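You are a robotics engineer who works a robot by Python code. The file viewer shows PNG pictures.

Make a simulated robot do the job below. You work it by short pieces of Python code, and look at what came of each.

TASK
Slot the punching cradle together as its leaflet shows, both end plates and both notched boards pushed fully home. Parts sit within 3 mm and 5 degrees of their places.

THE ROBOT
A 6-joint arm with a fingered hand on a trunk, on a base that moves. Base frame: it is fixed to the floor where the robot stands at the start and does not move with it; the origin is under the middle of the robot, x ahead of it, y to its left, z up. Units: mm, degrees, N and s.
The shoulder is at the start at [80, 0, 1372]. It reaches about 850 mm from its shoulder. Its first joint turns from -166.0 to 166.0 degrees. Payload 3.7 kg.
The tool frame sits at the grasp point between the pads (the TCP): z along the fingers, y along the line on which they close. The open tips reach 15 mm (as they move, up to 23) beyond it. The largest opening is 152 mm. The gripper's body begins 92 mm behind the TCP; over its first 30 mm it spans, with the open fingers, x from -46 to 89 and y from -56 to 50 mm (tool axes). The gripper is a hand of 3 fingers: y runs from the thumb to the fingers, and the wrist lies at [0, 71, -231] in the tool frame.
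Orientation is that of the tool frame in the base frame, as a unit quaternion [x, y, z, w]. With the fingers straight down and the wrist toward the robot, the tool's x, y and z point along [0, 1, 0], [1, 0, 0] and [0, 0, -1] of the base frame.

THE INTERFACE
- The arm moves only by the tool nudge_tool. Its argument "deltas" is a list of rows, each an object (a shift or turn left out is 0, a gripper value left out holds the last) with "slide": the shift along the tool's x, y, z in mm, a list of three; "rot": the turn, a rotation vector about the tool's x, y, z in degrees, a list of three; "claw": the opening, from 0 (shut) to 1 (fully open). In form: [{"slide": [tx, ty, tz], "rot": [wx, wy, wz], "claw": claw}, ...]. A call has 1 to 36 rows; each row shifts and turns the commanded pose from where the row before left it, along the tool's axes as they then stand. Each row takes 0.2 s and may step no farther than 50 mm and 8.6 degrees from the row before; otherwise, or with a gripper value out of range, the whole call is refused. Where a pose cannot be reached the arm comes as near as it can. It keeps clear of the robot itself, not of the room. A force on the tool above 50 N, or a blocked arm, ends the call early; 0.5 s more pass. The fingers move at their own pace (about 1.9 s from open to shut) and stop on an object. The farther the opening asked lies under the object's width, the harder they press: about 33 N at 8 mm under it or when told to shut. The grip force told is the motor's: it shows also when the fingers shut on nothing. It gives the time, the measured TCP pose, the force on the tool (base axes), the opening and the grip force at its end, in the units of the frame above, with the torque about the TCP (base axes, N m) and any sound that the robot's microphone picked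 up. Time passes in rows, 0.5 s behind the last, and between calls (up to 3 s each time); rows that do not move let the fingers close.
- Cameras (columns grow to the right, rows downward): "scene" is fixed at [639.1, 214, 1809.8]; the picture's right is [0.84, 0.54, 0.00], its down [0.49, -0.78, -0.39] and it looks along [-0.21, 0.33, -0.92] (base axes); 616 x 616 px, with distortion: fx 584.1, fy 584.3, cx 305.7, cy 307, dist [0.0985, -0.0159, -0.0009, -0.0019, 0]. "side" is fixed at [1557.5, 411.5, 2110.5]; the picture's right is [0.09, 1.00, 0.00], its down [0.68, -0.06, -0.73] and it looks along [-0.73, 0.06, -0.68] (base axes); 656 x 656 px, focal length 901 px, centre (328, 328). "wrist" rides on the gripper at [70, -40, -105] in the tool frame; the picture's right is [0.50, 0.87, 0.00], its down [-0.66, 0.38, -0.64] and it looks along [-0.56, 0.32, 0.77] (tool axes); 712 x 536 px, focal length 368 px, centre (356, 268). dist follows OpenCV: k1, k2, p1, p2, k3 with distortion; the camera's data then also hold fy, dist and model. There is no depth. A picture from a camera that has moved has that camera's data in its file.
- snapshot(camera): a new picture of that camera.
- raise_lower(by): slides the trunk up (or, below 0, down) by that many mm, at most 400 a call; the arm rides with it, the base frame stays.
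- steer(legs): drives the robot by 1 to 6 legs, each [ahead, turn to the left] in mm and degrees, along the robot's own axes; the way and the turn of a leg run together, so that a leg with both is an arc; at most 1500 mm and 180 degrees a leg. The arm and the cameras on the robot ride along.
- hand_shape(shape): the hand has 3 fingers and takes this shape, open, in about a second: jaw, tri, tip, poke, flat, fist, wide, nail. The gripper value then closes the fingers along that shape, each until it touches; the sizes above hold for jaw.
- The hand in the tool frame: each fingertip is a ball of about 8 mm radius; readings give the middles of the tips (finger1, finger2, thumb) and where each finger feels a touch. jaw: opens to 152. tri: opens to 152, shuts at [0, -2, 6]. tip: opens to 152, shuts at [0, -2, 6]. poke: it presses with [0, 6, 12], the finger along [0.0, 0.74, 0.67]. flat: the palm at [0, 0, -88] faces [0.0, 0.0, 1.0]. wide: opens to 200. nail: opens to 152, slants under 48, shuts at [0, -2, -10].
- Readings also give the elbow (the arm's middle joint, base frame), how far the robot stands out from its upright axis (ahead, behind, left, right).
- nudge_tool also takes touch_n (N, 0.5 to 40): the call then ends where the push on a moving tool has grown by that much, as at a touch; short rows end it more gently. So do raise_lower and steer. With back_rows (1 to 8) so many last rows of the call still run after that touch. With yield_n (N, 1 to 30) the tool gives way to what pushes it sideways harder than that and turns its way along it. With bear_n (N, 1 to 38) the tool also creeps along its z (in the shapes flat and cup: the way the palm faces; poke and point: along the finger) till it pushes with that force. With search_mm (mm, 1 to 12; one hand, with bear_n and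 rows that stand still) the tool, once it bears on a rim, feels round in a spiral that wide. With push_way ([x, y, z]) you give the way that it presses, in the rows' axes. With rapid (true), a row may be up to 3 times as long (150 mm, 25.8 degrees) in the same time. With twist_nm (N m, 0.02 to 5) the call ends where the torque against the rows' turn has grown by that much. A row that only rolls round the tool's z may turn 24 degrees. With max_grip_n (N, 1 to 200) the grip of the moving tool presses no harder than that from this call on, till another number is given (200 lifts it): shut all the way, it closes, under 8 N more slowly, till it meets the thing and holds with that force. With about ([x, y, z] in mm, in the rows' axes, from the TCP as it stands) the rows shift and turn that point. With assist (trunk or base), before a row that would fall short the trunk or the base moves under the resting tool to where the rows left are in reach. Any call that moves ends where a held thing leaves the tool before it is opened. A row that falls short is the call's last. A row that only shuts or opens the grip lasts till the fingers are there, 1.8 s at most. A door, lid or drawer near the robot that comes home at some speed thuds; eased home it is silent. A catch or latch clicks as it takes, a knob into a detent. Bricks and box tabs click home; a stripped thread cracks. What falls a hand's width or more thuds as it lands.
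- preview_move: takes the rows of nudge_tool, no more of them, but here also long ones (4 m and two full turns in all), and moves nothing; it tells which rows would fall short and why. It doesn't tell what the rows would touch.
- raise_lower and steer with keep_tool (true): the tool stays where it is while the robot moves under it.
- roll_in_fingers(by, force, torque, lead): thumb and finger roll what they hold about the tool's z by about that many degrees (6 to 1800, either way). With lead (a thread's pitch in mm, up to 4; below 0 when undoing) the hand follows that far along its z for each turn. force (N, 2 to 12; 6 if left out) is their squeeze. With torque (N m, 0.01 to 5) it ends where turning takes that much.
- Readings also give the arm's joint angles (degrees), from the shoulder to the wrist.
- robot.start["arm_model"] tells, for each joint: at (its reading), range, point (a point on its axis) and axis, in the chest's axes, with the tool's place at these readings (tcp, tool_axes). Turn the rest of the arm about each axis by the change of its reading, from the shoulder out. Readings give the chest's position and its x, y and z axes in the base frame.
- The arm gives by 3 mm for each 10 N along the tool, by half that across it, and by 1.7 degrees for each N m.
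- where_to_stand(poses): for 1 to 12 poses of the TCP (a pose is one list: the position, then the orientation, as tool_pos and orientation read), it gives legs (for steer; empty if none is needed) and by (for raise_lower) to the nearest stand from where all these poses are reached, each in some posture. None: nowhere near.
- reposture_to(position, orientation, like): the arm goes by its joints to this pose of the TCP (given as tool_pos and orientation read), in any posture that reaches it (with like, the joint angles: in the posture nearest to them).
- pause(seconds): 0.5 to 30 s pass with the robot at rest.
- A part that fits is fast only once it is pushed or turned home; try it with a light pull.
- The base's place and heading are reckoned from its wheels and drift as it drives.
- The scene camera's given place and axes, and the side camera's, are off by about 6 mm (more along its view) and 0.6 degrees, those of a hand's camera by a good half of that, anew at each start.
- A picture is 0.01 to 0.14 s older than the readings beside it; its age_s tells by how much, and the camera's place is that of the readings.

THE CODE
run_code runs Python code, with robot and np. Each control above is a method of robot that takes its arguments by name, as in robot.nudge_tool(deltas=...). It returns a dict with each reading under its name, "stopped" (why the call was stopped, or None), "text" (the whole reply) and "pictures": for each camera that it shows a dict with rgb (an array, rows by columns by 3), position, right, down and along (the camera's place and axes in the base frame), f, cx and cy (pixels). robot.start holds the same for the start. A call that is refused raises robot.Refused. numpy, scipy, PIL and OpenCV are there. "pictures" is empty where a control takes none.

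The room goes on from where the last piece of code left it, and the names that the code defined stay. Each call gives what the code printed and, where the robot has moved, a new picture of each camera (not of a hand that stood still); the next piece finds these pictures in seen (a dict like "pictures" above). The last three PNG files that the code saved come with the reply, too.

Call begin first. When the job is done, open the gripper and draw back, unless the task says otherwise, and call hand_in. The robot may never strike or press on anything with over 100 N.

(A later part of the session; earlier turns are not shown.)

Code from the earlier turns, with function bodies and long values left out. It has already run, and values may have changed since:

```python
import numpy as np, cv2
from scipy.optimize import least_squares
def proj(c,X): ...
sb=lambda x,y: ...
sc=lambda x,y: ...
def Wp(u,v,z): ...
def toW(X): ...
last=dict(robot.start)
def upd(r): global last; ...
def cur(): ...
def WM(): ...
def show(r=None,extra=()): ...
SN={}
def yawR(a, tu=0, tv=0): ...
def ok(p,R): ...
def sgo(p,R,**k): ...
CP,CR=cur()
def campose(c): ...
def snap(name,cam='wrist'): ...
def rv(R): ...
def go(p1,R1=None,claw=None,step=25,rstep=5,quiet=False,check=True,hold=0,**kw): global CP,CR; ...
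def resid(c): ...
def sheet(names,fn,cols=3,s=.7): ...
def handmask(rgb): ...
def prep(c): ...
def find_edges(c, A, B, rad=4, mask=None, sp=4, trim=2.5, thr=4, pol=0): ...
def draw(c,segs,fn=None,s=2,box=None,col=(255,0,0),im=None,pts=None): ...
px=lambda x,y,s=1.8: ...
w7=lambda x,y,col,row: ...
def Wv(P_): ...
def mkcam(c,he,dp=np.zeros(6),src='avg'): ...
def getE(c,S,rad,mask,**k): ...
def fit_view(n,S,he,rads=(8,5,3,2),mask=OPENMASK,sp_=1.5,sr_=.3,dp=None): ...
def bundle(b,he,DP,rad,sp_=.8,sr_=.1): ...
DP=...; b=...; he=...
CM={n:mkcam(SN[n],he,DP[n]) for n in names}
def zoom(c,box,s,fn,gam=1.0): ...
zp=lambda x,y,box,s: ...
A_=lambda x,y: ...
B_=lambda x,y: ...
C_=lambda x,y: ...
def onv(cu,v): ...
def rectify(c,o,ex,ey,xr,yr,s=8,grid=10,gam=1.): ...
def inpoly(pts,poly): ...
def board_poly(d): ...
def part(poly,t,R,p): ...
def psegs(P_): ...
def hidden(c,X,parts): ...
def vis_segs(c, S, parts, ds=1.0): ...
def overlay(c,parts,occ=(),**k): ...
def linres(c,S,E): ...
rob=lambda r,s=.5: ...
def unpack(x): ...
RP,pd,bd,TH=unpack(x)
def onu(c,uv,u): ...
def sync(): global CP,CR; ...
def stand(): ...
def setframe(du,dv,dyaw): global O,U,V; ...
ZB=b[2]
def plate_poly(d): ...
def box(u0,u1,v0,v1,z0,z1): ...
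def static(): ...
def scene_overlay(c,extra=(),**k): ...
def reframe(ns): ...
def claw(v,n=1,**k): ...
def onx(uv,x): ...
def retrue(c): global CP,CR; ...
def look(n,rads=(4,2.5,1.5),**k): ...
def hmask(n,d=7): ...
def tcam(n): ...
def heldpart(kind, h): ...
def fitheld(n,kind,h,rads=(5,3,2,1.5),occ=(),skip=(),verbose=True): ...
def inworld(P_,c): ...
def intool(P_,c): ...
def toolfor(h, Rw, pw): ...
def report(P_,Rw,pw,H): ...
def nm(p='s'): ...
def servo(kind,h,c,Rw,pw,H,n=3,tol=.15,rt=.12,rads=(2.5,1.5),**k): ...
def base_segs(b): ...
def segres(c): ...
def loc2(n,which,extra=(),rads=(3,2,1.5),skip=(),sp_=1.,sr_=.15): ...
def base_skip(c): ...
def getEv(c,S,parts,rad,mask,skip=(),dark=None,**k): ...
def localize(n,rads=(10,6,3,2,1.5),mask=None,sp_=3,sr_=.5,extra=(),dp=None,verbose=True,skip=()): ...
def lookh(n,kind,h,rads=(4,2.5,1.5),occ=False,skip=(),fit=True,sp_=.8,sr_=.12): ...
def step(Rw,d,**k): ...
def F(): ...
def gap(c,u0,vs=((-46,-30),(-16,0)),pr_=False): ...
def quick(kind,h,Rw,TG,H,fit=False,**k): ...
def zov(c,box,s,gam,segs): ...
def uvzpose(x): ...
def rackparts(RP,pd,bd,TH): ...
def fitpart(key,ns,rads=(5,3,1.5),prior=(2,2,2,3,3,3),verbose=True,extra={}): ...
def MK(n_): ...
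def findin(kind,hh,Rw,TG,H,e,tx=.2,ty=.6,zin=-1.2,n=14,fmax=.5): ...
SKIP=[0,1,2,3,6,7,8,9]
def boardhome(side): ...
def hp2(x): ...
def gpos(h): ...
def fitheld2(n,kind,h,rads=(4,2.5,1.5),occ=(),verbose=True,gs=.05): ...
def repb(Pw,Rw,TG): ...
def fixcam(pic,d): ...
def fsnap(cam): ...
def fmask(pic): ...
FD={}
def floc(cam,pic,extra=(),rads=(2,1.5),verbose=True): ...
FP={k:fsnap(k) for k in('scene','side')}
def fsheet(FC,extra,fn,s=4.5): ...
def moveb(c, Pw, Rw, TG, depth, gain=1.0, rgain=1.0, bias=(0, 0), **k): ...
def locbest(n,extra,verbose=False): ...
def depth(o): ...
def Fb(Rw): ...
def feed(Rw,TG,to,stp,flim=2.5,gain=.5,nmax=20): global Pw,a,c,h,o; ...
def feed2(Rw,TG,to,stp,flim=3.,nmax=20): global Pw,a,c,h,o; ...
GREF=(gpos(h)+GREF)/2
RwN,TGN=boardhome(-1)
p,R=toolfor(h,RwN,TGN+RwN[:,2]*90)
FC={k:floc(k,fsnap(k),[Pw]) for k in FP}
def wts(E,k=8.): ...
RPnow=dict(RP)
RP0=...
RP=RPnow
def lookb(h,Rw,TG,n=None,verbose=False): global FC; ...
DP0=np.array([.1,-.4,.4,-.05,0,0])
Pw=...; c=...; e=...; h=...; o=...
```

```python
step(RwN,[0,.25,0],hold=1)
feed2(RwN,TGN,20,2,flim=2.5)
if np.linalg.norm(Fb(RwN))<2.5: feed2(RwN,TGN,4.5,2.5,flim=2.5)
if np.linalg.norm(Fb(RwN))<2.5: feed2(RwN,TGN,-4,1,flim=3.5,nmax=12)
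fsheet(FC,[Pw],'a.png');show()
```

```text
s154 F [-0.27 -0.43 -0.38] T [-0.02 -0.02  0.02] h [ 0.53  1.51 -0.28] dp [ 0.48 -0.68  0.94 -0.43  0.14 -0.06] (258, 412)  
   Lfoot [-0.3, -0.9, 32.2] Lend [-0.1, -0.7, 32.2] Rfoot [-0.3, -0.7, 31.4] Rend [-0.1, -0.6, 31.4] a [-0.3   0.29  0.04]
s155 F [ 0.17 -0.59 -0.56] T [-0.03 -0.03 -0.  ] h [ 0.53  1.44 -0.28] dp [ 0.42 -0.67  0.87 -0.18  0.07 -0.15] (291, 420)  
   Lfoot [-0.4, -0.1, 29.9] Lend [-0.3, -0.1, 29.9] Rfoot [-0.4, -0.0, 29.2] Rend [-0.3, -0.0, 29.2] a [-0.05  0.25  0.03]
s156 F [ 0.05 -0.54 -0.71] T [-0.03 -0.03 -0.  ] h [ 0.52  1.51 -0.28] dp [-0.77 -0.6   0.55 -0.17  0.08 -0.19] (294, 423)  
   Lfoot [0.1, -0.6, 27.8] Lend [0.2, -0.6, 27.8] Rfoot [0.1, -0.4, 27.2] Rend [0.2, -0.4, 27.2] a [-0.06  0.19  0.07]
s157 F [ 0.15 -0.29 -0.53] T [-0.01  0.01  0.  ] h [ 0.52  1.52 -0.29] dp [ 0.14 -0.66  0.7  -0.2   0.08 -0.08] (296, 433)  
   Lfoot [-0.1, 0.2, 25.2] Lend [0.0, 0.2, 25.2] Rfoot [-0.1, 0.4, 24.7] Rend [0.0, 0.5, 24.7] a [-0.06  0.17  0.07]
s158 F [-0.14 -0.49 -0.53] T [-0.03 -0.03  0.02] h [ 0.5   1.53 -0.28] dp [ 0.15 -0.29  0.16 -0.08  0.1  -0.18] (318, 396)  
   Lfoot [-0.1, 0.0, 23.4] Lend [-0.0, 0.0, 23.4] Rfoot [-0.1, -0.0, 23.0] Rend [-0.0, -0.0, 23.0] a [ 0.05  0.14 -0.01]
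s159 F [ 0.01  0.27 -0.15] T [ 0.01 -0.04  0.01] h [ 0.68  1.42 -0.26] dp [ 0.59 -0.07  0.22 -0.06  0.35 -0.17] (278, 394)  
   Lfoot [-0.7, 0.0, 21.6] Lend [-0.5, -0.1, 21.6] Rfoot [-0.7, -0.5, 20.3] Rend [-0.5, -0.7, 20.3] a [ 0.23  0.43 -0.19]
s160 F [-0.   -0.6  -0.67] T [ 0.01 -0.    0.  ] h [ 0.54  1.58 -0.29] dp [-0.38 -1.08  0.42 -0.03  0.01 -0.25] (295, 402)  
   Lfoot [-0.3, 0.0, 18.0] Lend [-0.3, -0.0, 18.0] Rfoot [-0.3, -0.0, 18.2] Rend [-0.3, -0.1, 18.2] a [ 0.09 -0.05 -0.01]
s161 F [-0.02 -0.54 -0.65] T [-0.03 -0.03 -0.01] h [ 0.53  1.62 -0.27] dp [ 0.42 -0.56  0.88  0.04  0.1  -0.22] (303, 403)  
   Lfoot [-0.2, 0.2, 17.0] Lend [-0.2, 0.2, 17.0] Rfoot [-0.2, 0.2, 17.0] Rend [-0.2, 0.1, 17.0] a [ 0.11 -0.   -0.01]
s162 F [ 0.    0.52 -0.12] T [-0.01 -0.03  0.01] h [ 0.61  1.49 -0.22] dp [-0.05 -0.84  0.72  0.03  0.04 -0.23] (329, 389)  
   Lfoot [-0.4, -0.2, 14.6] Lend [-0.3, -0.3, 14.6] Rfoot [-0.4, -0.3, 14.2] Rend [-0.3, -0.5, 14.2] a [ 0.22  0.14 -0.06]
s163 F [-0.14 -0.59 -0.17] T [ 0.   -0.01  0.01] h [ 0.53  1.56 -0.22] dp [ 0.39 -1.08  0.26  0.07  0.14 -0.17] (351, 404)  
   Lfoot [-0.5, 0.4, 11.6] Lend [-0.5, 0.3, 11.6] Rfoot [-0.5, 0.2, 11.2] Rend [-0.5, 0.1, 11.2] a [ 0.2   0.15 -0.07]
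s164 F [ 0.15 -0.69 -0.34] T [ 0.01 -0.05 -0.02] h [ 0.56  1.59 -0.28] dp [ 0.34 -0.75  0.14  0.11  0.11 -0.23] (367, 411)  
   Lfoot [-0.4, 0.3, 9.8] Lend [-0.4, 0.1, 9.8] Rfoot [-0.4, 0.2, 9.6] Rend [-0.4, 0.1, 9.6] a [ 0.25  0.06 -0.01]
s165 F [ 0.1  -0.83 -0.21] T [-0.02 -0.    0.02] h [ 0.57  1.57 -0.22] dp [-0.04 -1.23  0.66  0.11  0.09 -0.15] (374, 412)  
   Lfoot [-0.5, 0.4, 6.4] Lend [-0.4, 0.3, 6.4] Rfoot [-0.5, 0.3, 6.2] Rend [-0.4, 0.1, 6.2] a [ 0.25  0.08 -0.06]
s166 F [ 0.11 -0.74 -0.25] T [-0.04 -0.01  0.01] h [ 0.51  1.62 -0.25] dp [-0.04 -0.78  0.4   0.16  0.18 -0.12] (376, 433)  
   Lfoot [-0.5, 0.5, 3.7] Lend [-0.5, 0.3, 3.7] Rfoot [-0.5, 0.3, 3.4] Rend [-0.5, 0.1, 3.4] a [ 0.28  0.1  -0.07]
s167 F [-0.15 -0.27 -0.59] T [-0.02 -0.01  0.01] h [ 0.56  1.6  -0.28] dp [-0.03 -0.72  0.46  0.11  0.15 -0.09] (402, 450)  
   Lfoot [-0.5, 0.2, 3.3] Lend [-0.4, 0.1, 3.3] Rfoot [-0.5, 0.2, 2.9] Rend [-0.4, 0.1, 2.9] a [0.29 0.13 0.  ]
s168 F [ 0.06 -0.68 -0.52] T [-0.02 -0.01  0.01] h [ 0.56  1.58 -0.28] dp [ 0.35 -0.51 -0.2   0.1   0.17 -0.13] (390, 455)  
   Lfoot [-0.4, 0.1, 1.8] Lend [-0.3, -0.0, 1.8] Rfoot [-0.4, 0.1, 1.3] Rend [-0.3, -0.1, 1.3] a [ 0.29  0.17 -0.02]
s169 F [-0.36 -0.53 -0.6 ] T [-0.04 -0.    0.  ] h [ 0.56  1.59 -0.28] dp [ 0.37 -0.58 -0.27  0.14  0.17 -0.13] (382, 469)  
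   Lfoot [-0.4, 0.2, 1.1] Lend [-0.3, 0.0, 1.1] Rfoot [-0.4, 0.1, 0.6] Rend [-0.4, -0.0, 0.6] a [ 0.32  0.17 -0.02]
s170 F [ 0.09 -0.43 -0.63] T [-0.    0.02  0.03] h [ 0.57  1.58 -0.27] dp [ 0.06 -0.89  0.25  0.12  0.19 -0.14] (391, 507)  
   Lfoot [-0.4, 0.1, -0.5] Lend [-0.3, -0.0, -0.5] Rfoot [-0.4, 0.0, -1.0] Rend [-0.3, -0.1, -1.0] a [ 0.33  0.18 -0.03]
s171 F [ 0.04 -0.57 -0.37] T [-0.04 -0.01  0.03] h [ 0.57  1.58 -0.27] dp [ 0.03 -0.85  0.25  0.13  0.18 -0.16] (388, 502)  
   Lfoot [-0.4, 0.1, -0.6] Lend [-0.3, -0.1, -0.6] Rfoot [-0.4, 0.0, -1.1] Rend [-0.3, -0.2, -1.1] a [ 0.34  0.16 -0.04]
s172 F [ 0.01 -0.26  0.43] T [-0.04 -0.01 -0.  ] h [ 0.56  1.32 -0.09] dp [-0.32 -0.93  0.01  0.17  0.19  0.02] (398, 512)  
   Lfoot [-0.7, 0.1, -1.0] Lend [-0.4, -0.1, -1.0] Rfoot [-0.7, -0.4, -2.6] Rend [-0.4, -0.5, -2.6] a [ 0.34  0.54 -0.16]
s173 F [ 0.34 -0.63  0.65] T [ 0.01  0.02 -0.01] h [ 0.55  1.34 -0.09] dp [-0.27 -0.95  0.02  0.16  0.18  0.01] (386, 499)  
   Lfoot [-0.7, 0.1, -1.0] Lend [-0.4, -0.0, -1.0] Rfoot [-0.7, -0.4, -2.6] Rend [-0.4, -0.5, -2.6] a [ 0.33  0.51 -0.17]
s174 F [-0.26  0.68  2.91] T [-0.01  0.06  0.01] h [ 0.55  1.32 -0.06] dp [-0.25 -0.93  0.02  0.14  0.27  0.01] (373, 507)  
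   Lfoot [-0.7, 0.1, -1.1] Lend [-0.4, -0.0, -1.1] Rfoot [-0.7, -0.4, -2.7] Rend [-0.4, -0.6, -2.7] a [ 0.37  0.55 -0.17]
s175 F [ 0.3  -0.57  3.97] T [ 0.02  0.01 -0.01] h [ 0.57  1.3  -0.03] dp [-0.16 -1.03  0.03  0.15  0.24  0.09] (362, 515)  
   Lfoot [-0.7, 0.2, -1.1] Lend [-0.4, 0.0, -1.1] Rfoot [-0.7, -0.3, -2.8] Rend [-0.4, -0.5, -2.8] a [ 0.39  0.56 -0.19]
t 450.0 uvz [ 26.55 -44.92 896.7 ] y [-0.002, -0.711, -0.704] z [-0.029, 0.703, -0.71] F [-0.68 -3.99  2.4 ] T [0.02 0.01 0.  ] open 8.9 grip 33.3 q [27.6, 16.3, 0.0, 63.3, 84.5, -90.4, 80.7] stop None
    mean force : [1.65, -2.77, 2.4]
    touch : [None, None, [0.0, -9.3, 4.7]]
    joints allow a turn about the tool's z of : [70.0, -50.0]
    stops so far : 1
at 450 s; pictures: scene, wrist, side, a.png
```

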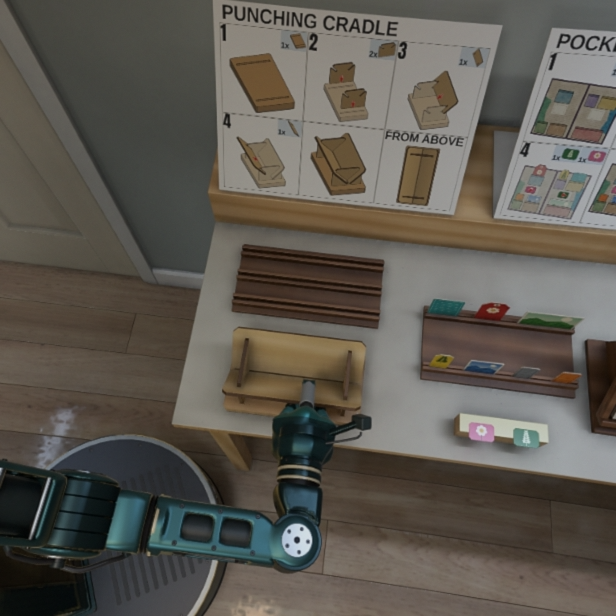

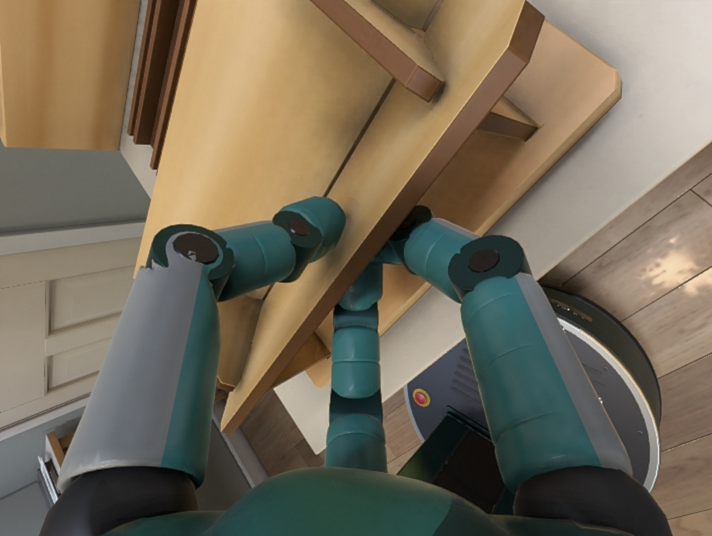

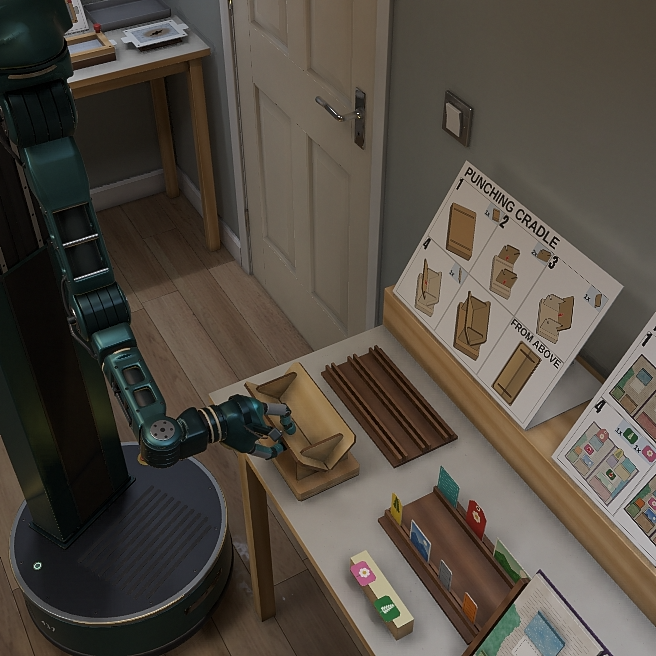

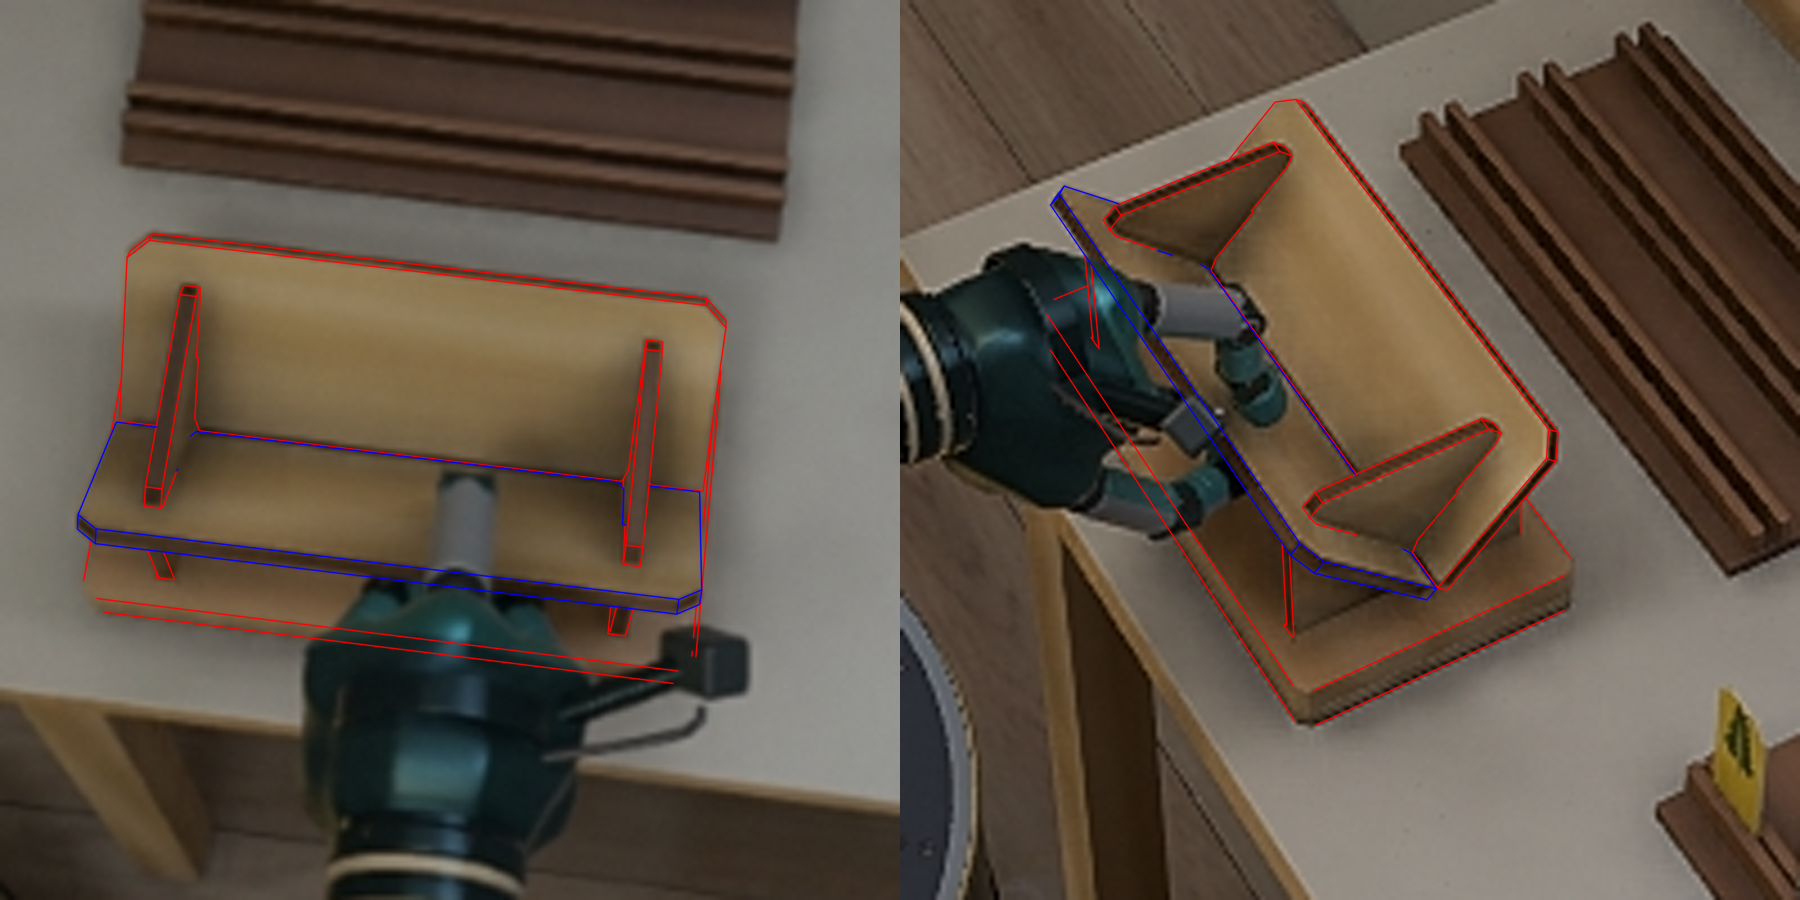

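```python
print(CP, toW(CP)); print(CR); print(RwN); print(TGN,toW(TGN)); print(RP)
```

```text
[526.82 418.31 894.21] [ 26.38 -41.84 894.21]
[[ 0.9   0.3  -0.33]
 [ 0.44 -0.64  0.62]
 [-0.02 -0.7  -0.71]]
[[ 0.9  -0.3   0.3 ]
 [ 0.43  0.64 -0.64]
 [ 0.    0.71  0.71]]
[509.9  393.64 916.11] [  0.51 -56.86 916.11]
{'PR': array([ 85.57,  -0.08, 913.88,   0.07,   0.31, -90.07]), 'PL': array([-84.55,  -0.35, 913.99,   0.04,   0.09, -90.11]), 'bF': array([  0.68,  56.12, 915.82, -44.6 ,  -0.06,   0.08])}
at 450 s; pictures: none, as the robot has not moved
```

```python
show()
print(Fb(RwN))
step(RwN,[0,0,2.5],hold=4); show(); print(Fb(RwN))
```

```text
t 450.0 uvz [ 26.55 -44.92 896.7 ] y [-0.002, -0.711, -0.704] z [-0.029, 0.703, -0.71] F [-0.68 -3.99  2.4 ] T [0.02 0.01 0.  ] open 8.9 grip 33.3 q [27.6, 16.3, 0.0, 63.3, 84.5, -90.4, 80.7] stop None
    mean force : [1.65, -2.77, 2.4]
    touch : [None, None, [0.0, -9.3, 4.7]]
    joints allow a turn about the tool's z of : [70.0, -50.0]
    stops so far : 1
[ 0.3  -0.18  4.36]
t 451.5 uvz [ 26.5  -44.79 896.9 ] y [-0.003, -0.713, -0.701] z [-0.031, 0.7, -0.713] F [ 0.36 -2.5   0.2 ] T [-0.03 -0.01 -0.01] open 8.9 grip 32.9 q [27.6, 16.2, 0.0, 63.5, 84.4, -90.5, 80.9] stop None
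    mean force : [1.29, -1.79, 0.43]
    touch : [None, None, [0.1, -9.6, 5.4]]
    joints allow a turn about the tool's z of : [70.0, -50.0]
    stops so far : 1
[ 0.4  -0.84  2.23]
at 452 s; pictures: scene, wrist, side
```

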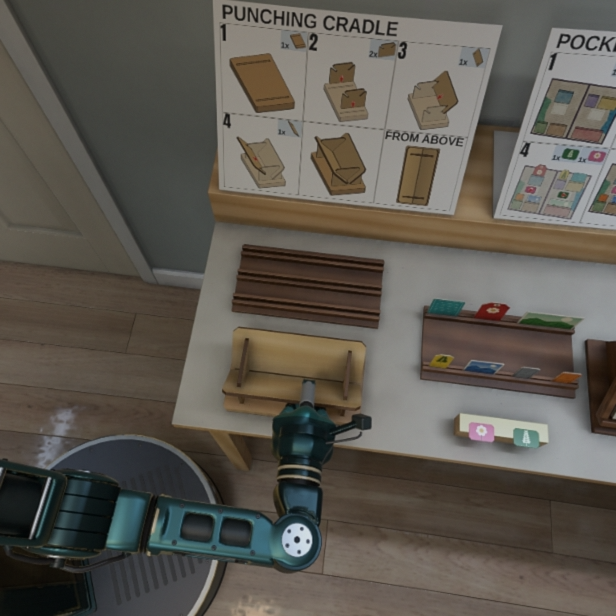

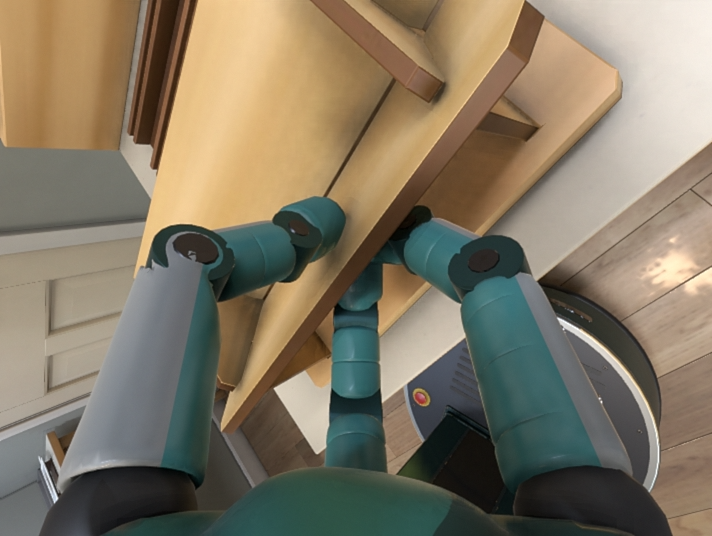

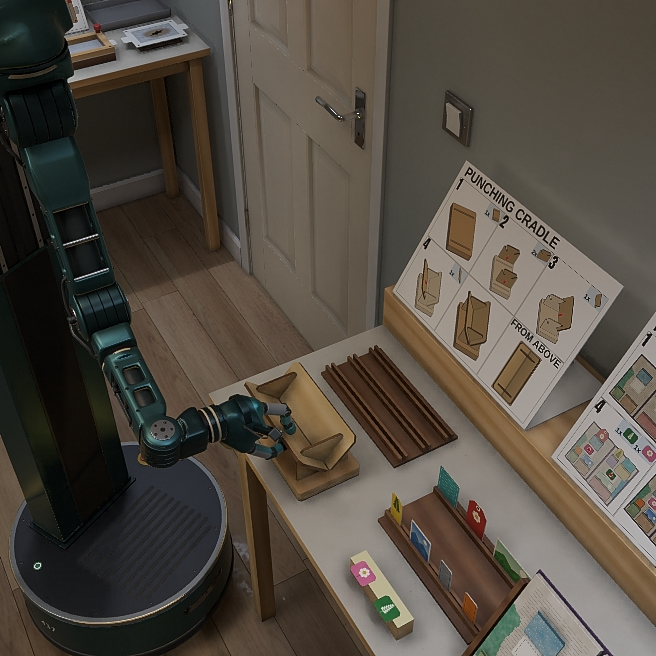

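```python
step(RwN,[0,0,1.5],hold=4); print(Fb(RwN))
claw(.22,2)
r=upd(robot.pause(seconds=1)); show(); print(Fb(RwN))
```

```text
[ 0.15  0.12 -0.16]
t 454.2 uvz [ 26.73 -45.23 897.3 ] y [-0.001, -0.713, -0.701] z [-0.032, 0.701, -0.713] F [ 0.32 -0.49  0.4 ] T [-0.03  0.01  0.01] open 34.5 grip 0.0 q [27.8, 16.2, 0.0, 63.5, 84.4, -90.6, 80.9] stop None
    mean force : [0.07, -0.14, 0.03]
    fingertips : [[22.1, 12.8, 5.2], [-21.8, 11.3, 5.1], [0.2, -25.7, 5.3]]
    joints allow a turn about the tool's z of : [70.0, -50.0]
    stops so far : 1
t 455.2 uvz [ 26.6  -45.28 897.2 ] y [-0.001, -0.713, -0.701] z [-0.032, 0.701, -0.713] F [0.79 0.51 0.  ] T [ 0.01  0.02 -0.01] open 34.5 grip 0.0 q [27.8, 16.2, 0.0, 63.5, 84.4, -90.6, 80.9] stop None
    mean force : [0.26, 0.0, -0.16]
    stops so far : 1
[0.23 0.2  0.35]
at 455 s; pictures: scene, wrist, side
```

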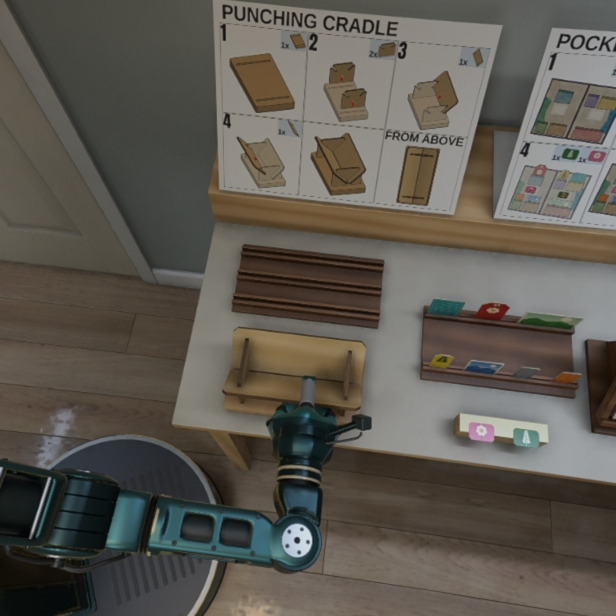

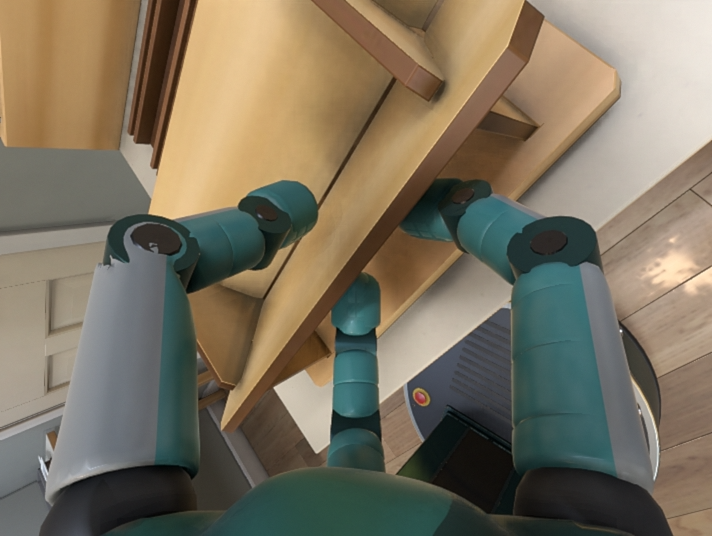

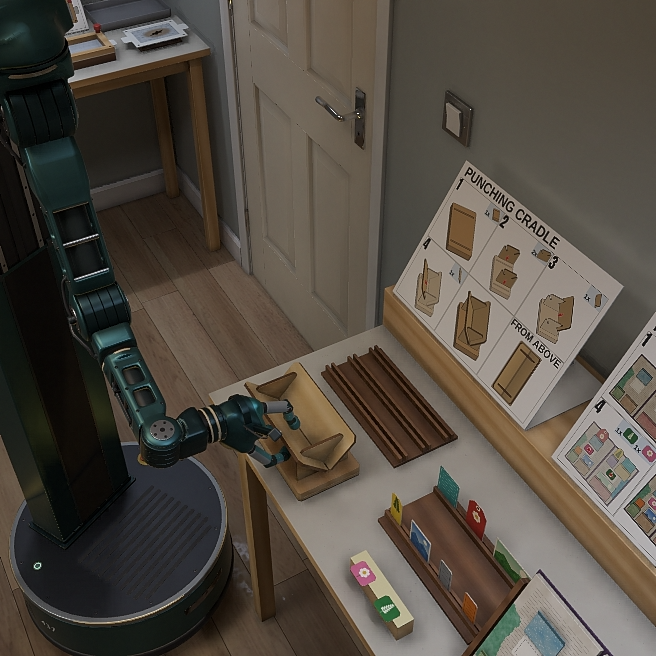

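```python
r=go(CP+RwN[:,2]*55,step=5,hold=2,touch_n=4)
```

```text
t 458.0 uvz [ 27.21 -84.54 938.8 ] y [-0.001, -0.713, -0.701] z [-0.032, 0.701, -0.713] F [-0.26 -0.32  0.6 ] T [ 0.01 -0.03 -0.03] open 34.5 grip 0.1 q [33.5, 15.0, 0.0, 74.3, 84.5, -97.3, 89.9] stop None
    mean force : [0.08, 0.11, 0.15]
    joints allow a turn about the tool's z of : [70.0, -30.0]
    stops so far : 1
at 458 s; pictures: scene, wrist, side
```

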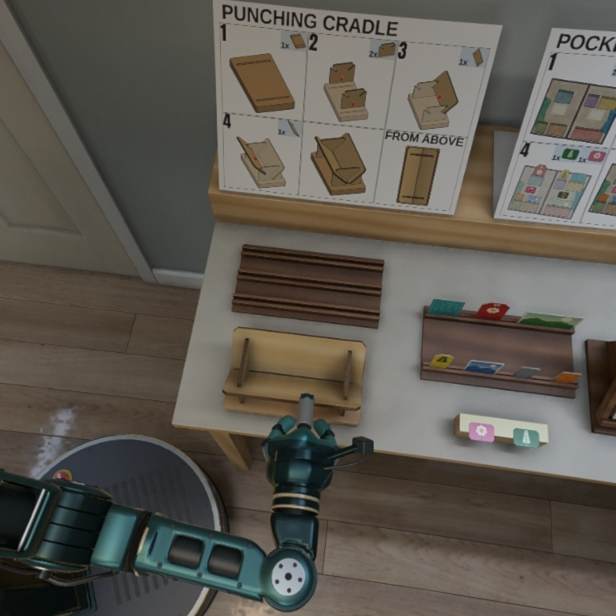

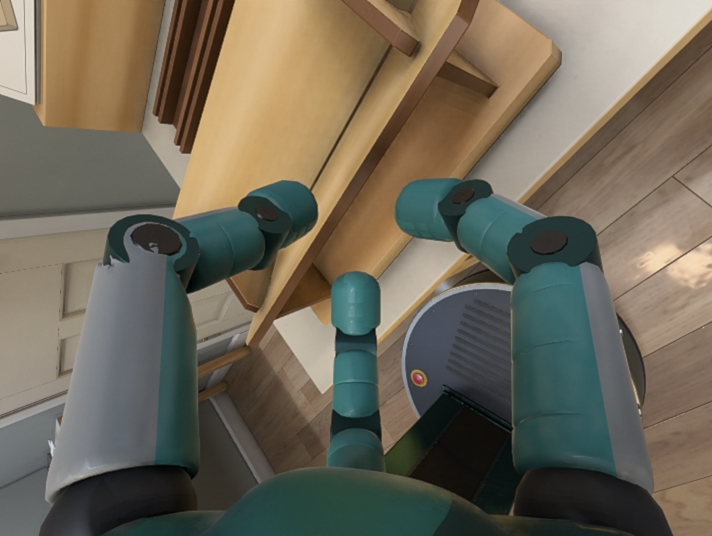

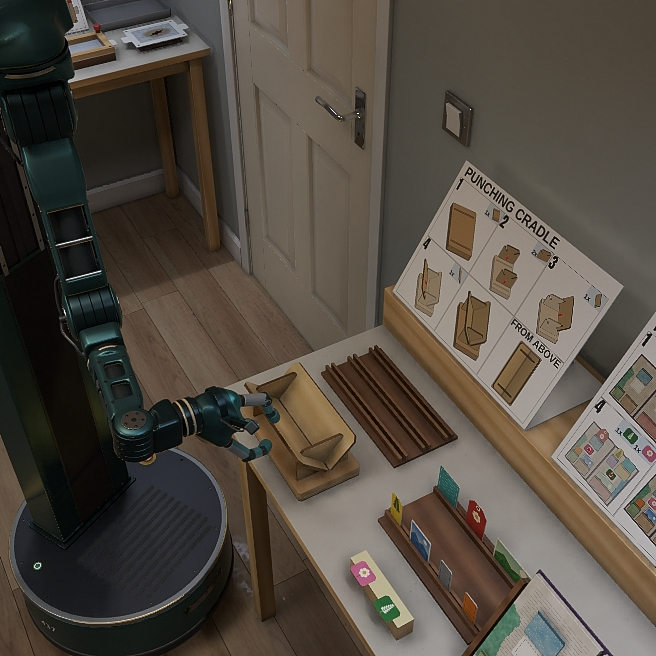

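```python
go(Wp(35,-95,990),yawR(0,20),step=15)
claw(1,1)
```

```text
t 459.5 uvz [ 37.49 -93.19 992.8 ] y [-0.001, -0.94, -0.341] z [0.002, 0.341, -0.94] F [-0.09  0.27 -0.8 ] T [-0.01  0.    0.  ] open 34.5 grip 0.2 q [25.2, 17.4, 0.0, 100.1, 61.9, -101.5, 115.1] stop None
    joints allow a turn about the tool's z of : [60.0, -20.0]
    stops so far : 1
t 461.2 uvz [ 37.36 -93.46 992.7 ] y [-0.001, -0.939, -0.343] z [0.003, 0.343, -0.939] F [ 0.4  -0.08  0.3 ] T [-0.01 -0.05  0.  ] open 151.3 grip 0.0 q [25.2, 17.3, 0.0, 100.1, 62.0, -101.4, 115.0] stop None
    mean force : [-0.03, -0.09, -0.05]
    fingertips : [[73.1, 42.5, 6.0], [-72.8, 42.7, 6.0], [-0.4, -83.8, 6.7]]
    joints allow a turn about the tool's z of : [60.0, -20.0]
    stops so far : 1
at 461 s; pictures: scene, wrist, side
```

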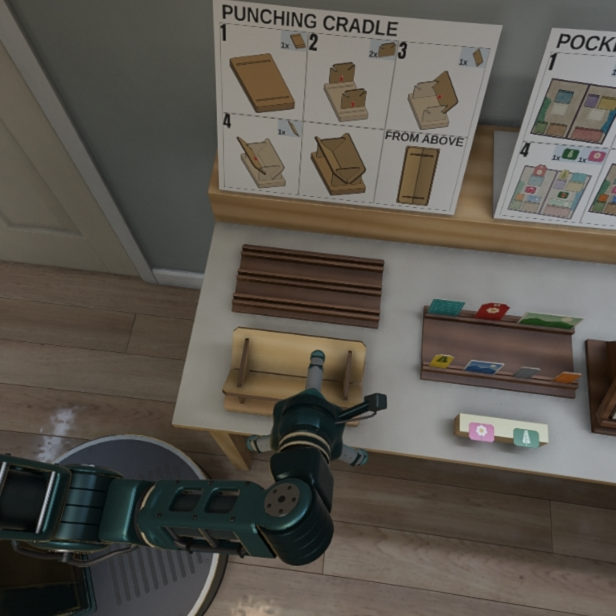

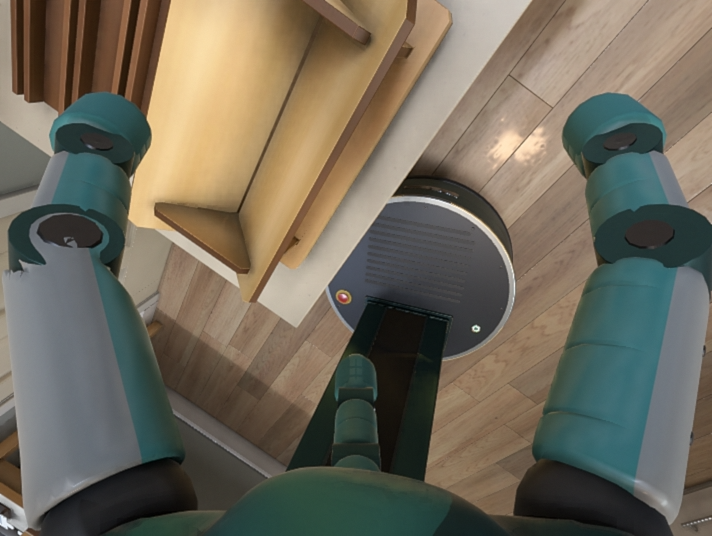

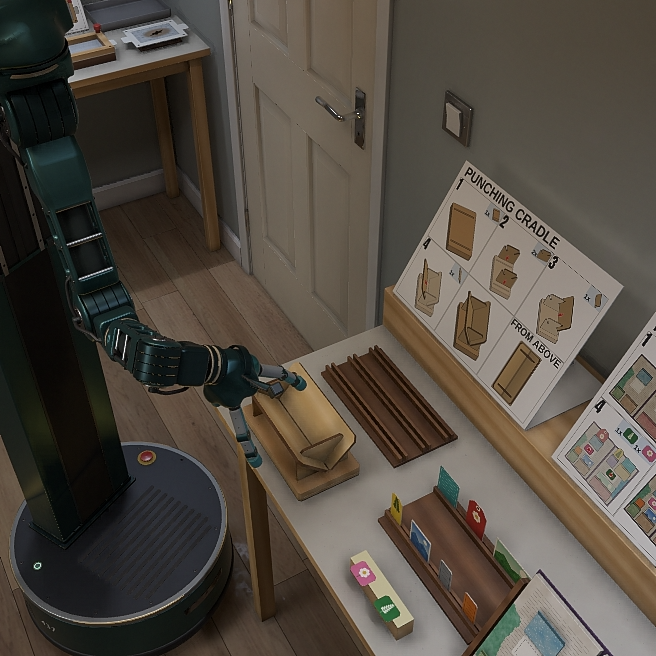

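```python
RP['bN']=np.r_[toW(TGN),45,0,0]
NS=[]
for p,R in [((70,-40,975),yawR(5,25)),((100,10,972),yawR(25)),((90,60,975),yawR(10))]:
    go(Wp(*p),R,step=15,hold=3,quiet=True)
    n=nm();snap(n);localize(n,rads=(5,2.5,1.5),sp_=.8,sr_=.12);NS.append(n)
for it in range(2):
    for k in ('PL','PR','bF','bN'): fitpart(k,NS,rads=(3,1.5))
    print()
show()
```

```text
s176 dp [ 0.69 -2.09  0.63  0.6  -0.04 -0.12] n 1024 med 0.2 | true-cmd [ 0.93 -2.92  0.74] [ 0.45  0.11 -0.04]
s177 dp [ 0.59 -1.88  0.49 -0.1  -0.04 -0.05] n 866 med 0.26 | true-cmd [ 0.4  -2.03  2.05] [-0.29 -0.18  0.04]
s178 dp [ 0.1  -1.2   2.38  0.13 -0.17 -0.12] n 829 med 0.3 | true-cmd [ 0.28 -0.67  3.05] [-0.26 -0.36  0.08]
PL [-84.7   -0.54 913.91   1.35   0.77 -90.44] sd [0.27 0.1  0.2  0.46 0.23 0.33] med 0.24
PR [ 85.69  -0.23 914.38   0.5    0.02 -89.89] sd [0.05 0.06 0.1  0.17 0.15 0.07] med 0.17
bF [  0.73  56.16 915.86 -44.67   0.02   0.06] sd [0.02 0.02 0.04 0.04 0.03 0.02] med 0.17
bN [  0.55 -56.85 916.02  45.03   0.08  -0.  ] sd [0.02 0.02 0.05 0.04 0.03 0.02] med 0.19

PL [-84.75  -0.57 913.87   1.49   0.8  -90.45] sd [0.3  0.11 0.22 0.47 0.24 0.34] med 0.24
PR [ 85.7   -0.22 914.41   0.51   0.   -89.88] sd [0.04 0.06 0.1  0.17 0.15 0.07] med 0.17
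bF [  0.73  56.16 915.86 -44.67   0.01   0.06] sd [0.02 0.02 0.04 0.04 0.03 0.02] med 0.17
bN [  0.55 -56.85 916.02  45.04   0.07  -0.  ] sd [0.02 0.02 0.05 0.04 0.03 0.02] med 0.19

t 466.7 uvz [ 89.66  60.61 975.7 ] y [-0.17, -0.985, 0.005] z [0.003, -0.005, -1.0] F [-0.5   0.57  0.3 ] T [ 0.02 -0.02  0.  ] open 151.4 grip 0.1 q [-2.8, 36.6, 0.0, 71.9, 29.5, -81.5, 132.6] stop None
    mean force : [-0.28, 0.39, -0.04]
    joints allow a turn about the tool's z of : [30.0, -70.0]
    stops so far : 1
at 467 s; pictures: scene, wrist, side
```

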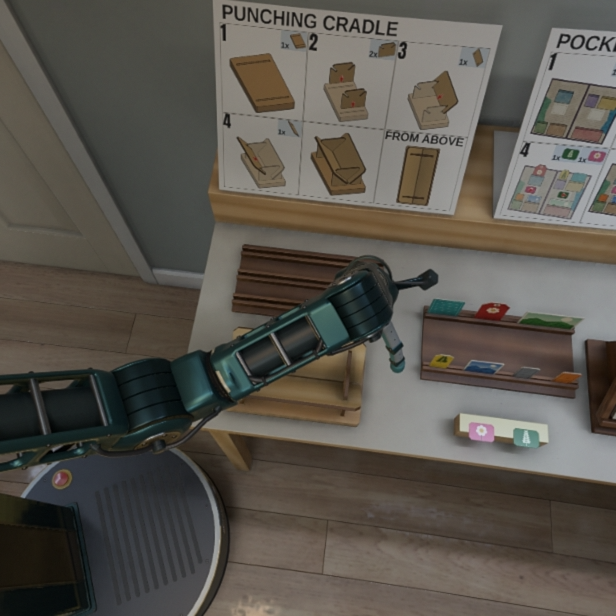

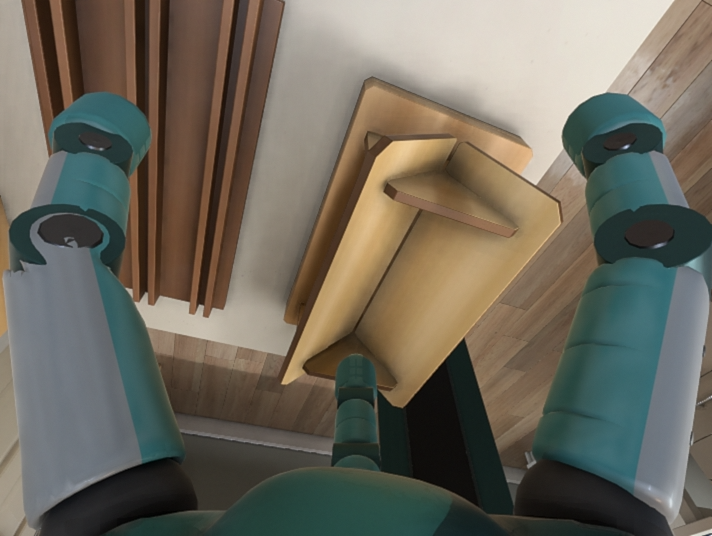

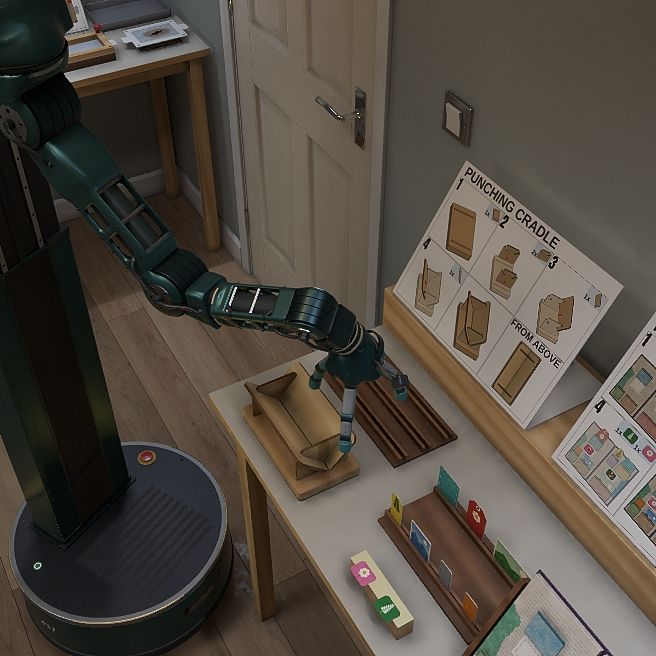

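```python
go(Wp(150,10,975),yawR(10),step=15,hold=3,quiet=True)
n=nm();snap(n);localize(n,rads=(5,2.5,1.5),sp_=.8,sr_=.12);NS.append(n)
im=scene_overlay(CM[n],fn='ov1.png')
im=scene_overlay(CM[NS[0]],fn='ov2.png')
show()
```

```text
s179 dp [-0.17 -1.44  1.55 -0.03 -0.07 -0.05] n 702 med 0.23 | true-cmd [ 0.35 -1.7   2.04] [-0.3  -0.27  0.18]
t 468.5 uvz [150.04   9.43 975.5 ] y [-0.17, -0.985, 0.005] z [0.003, -0.005, -1.0] F [ 1.21 -0.02 -0.1 ] T [-0.03  0.05  0.01] open 151.4 grip 0.2 q [5.4, 43.1, 0.0, 59.1, 33.3, -80.2, 122.5] stop None
    mean force : [0.15, -0.16, -0.14]
    joints allow a turn about the tool's z of : [40.0, -40.0]
    stops so far : 1
at 469 s; pictures: scene, wrist, side, ov1.png, ov2.png
```

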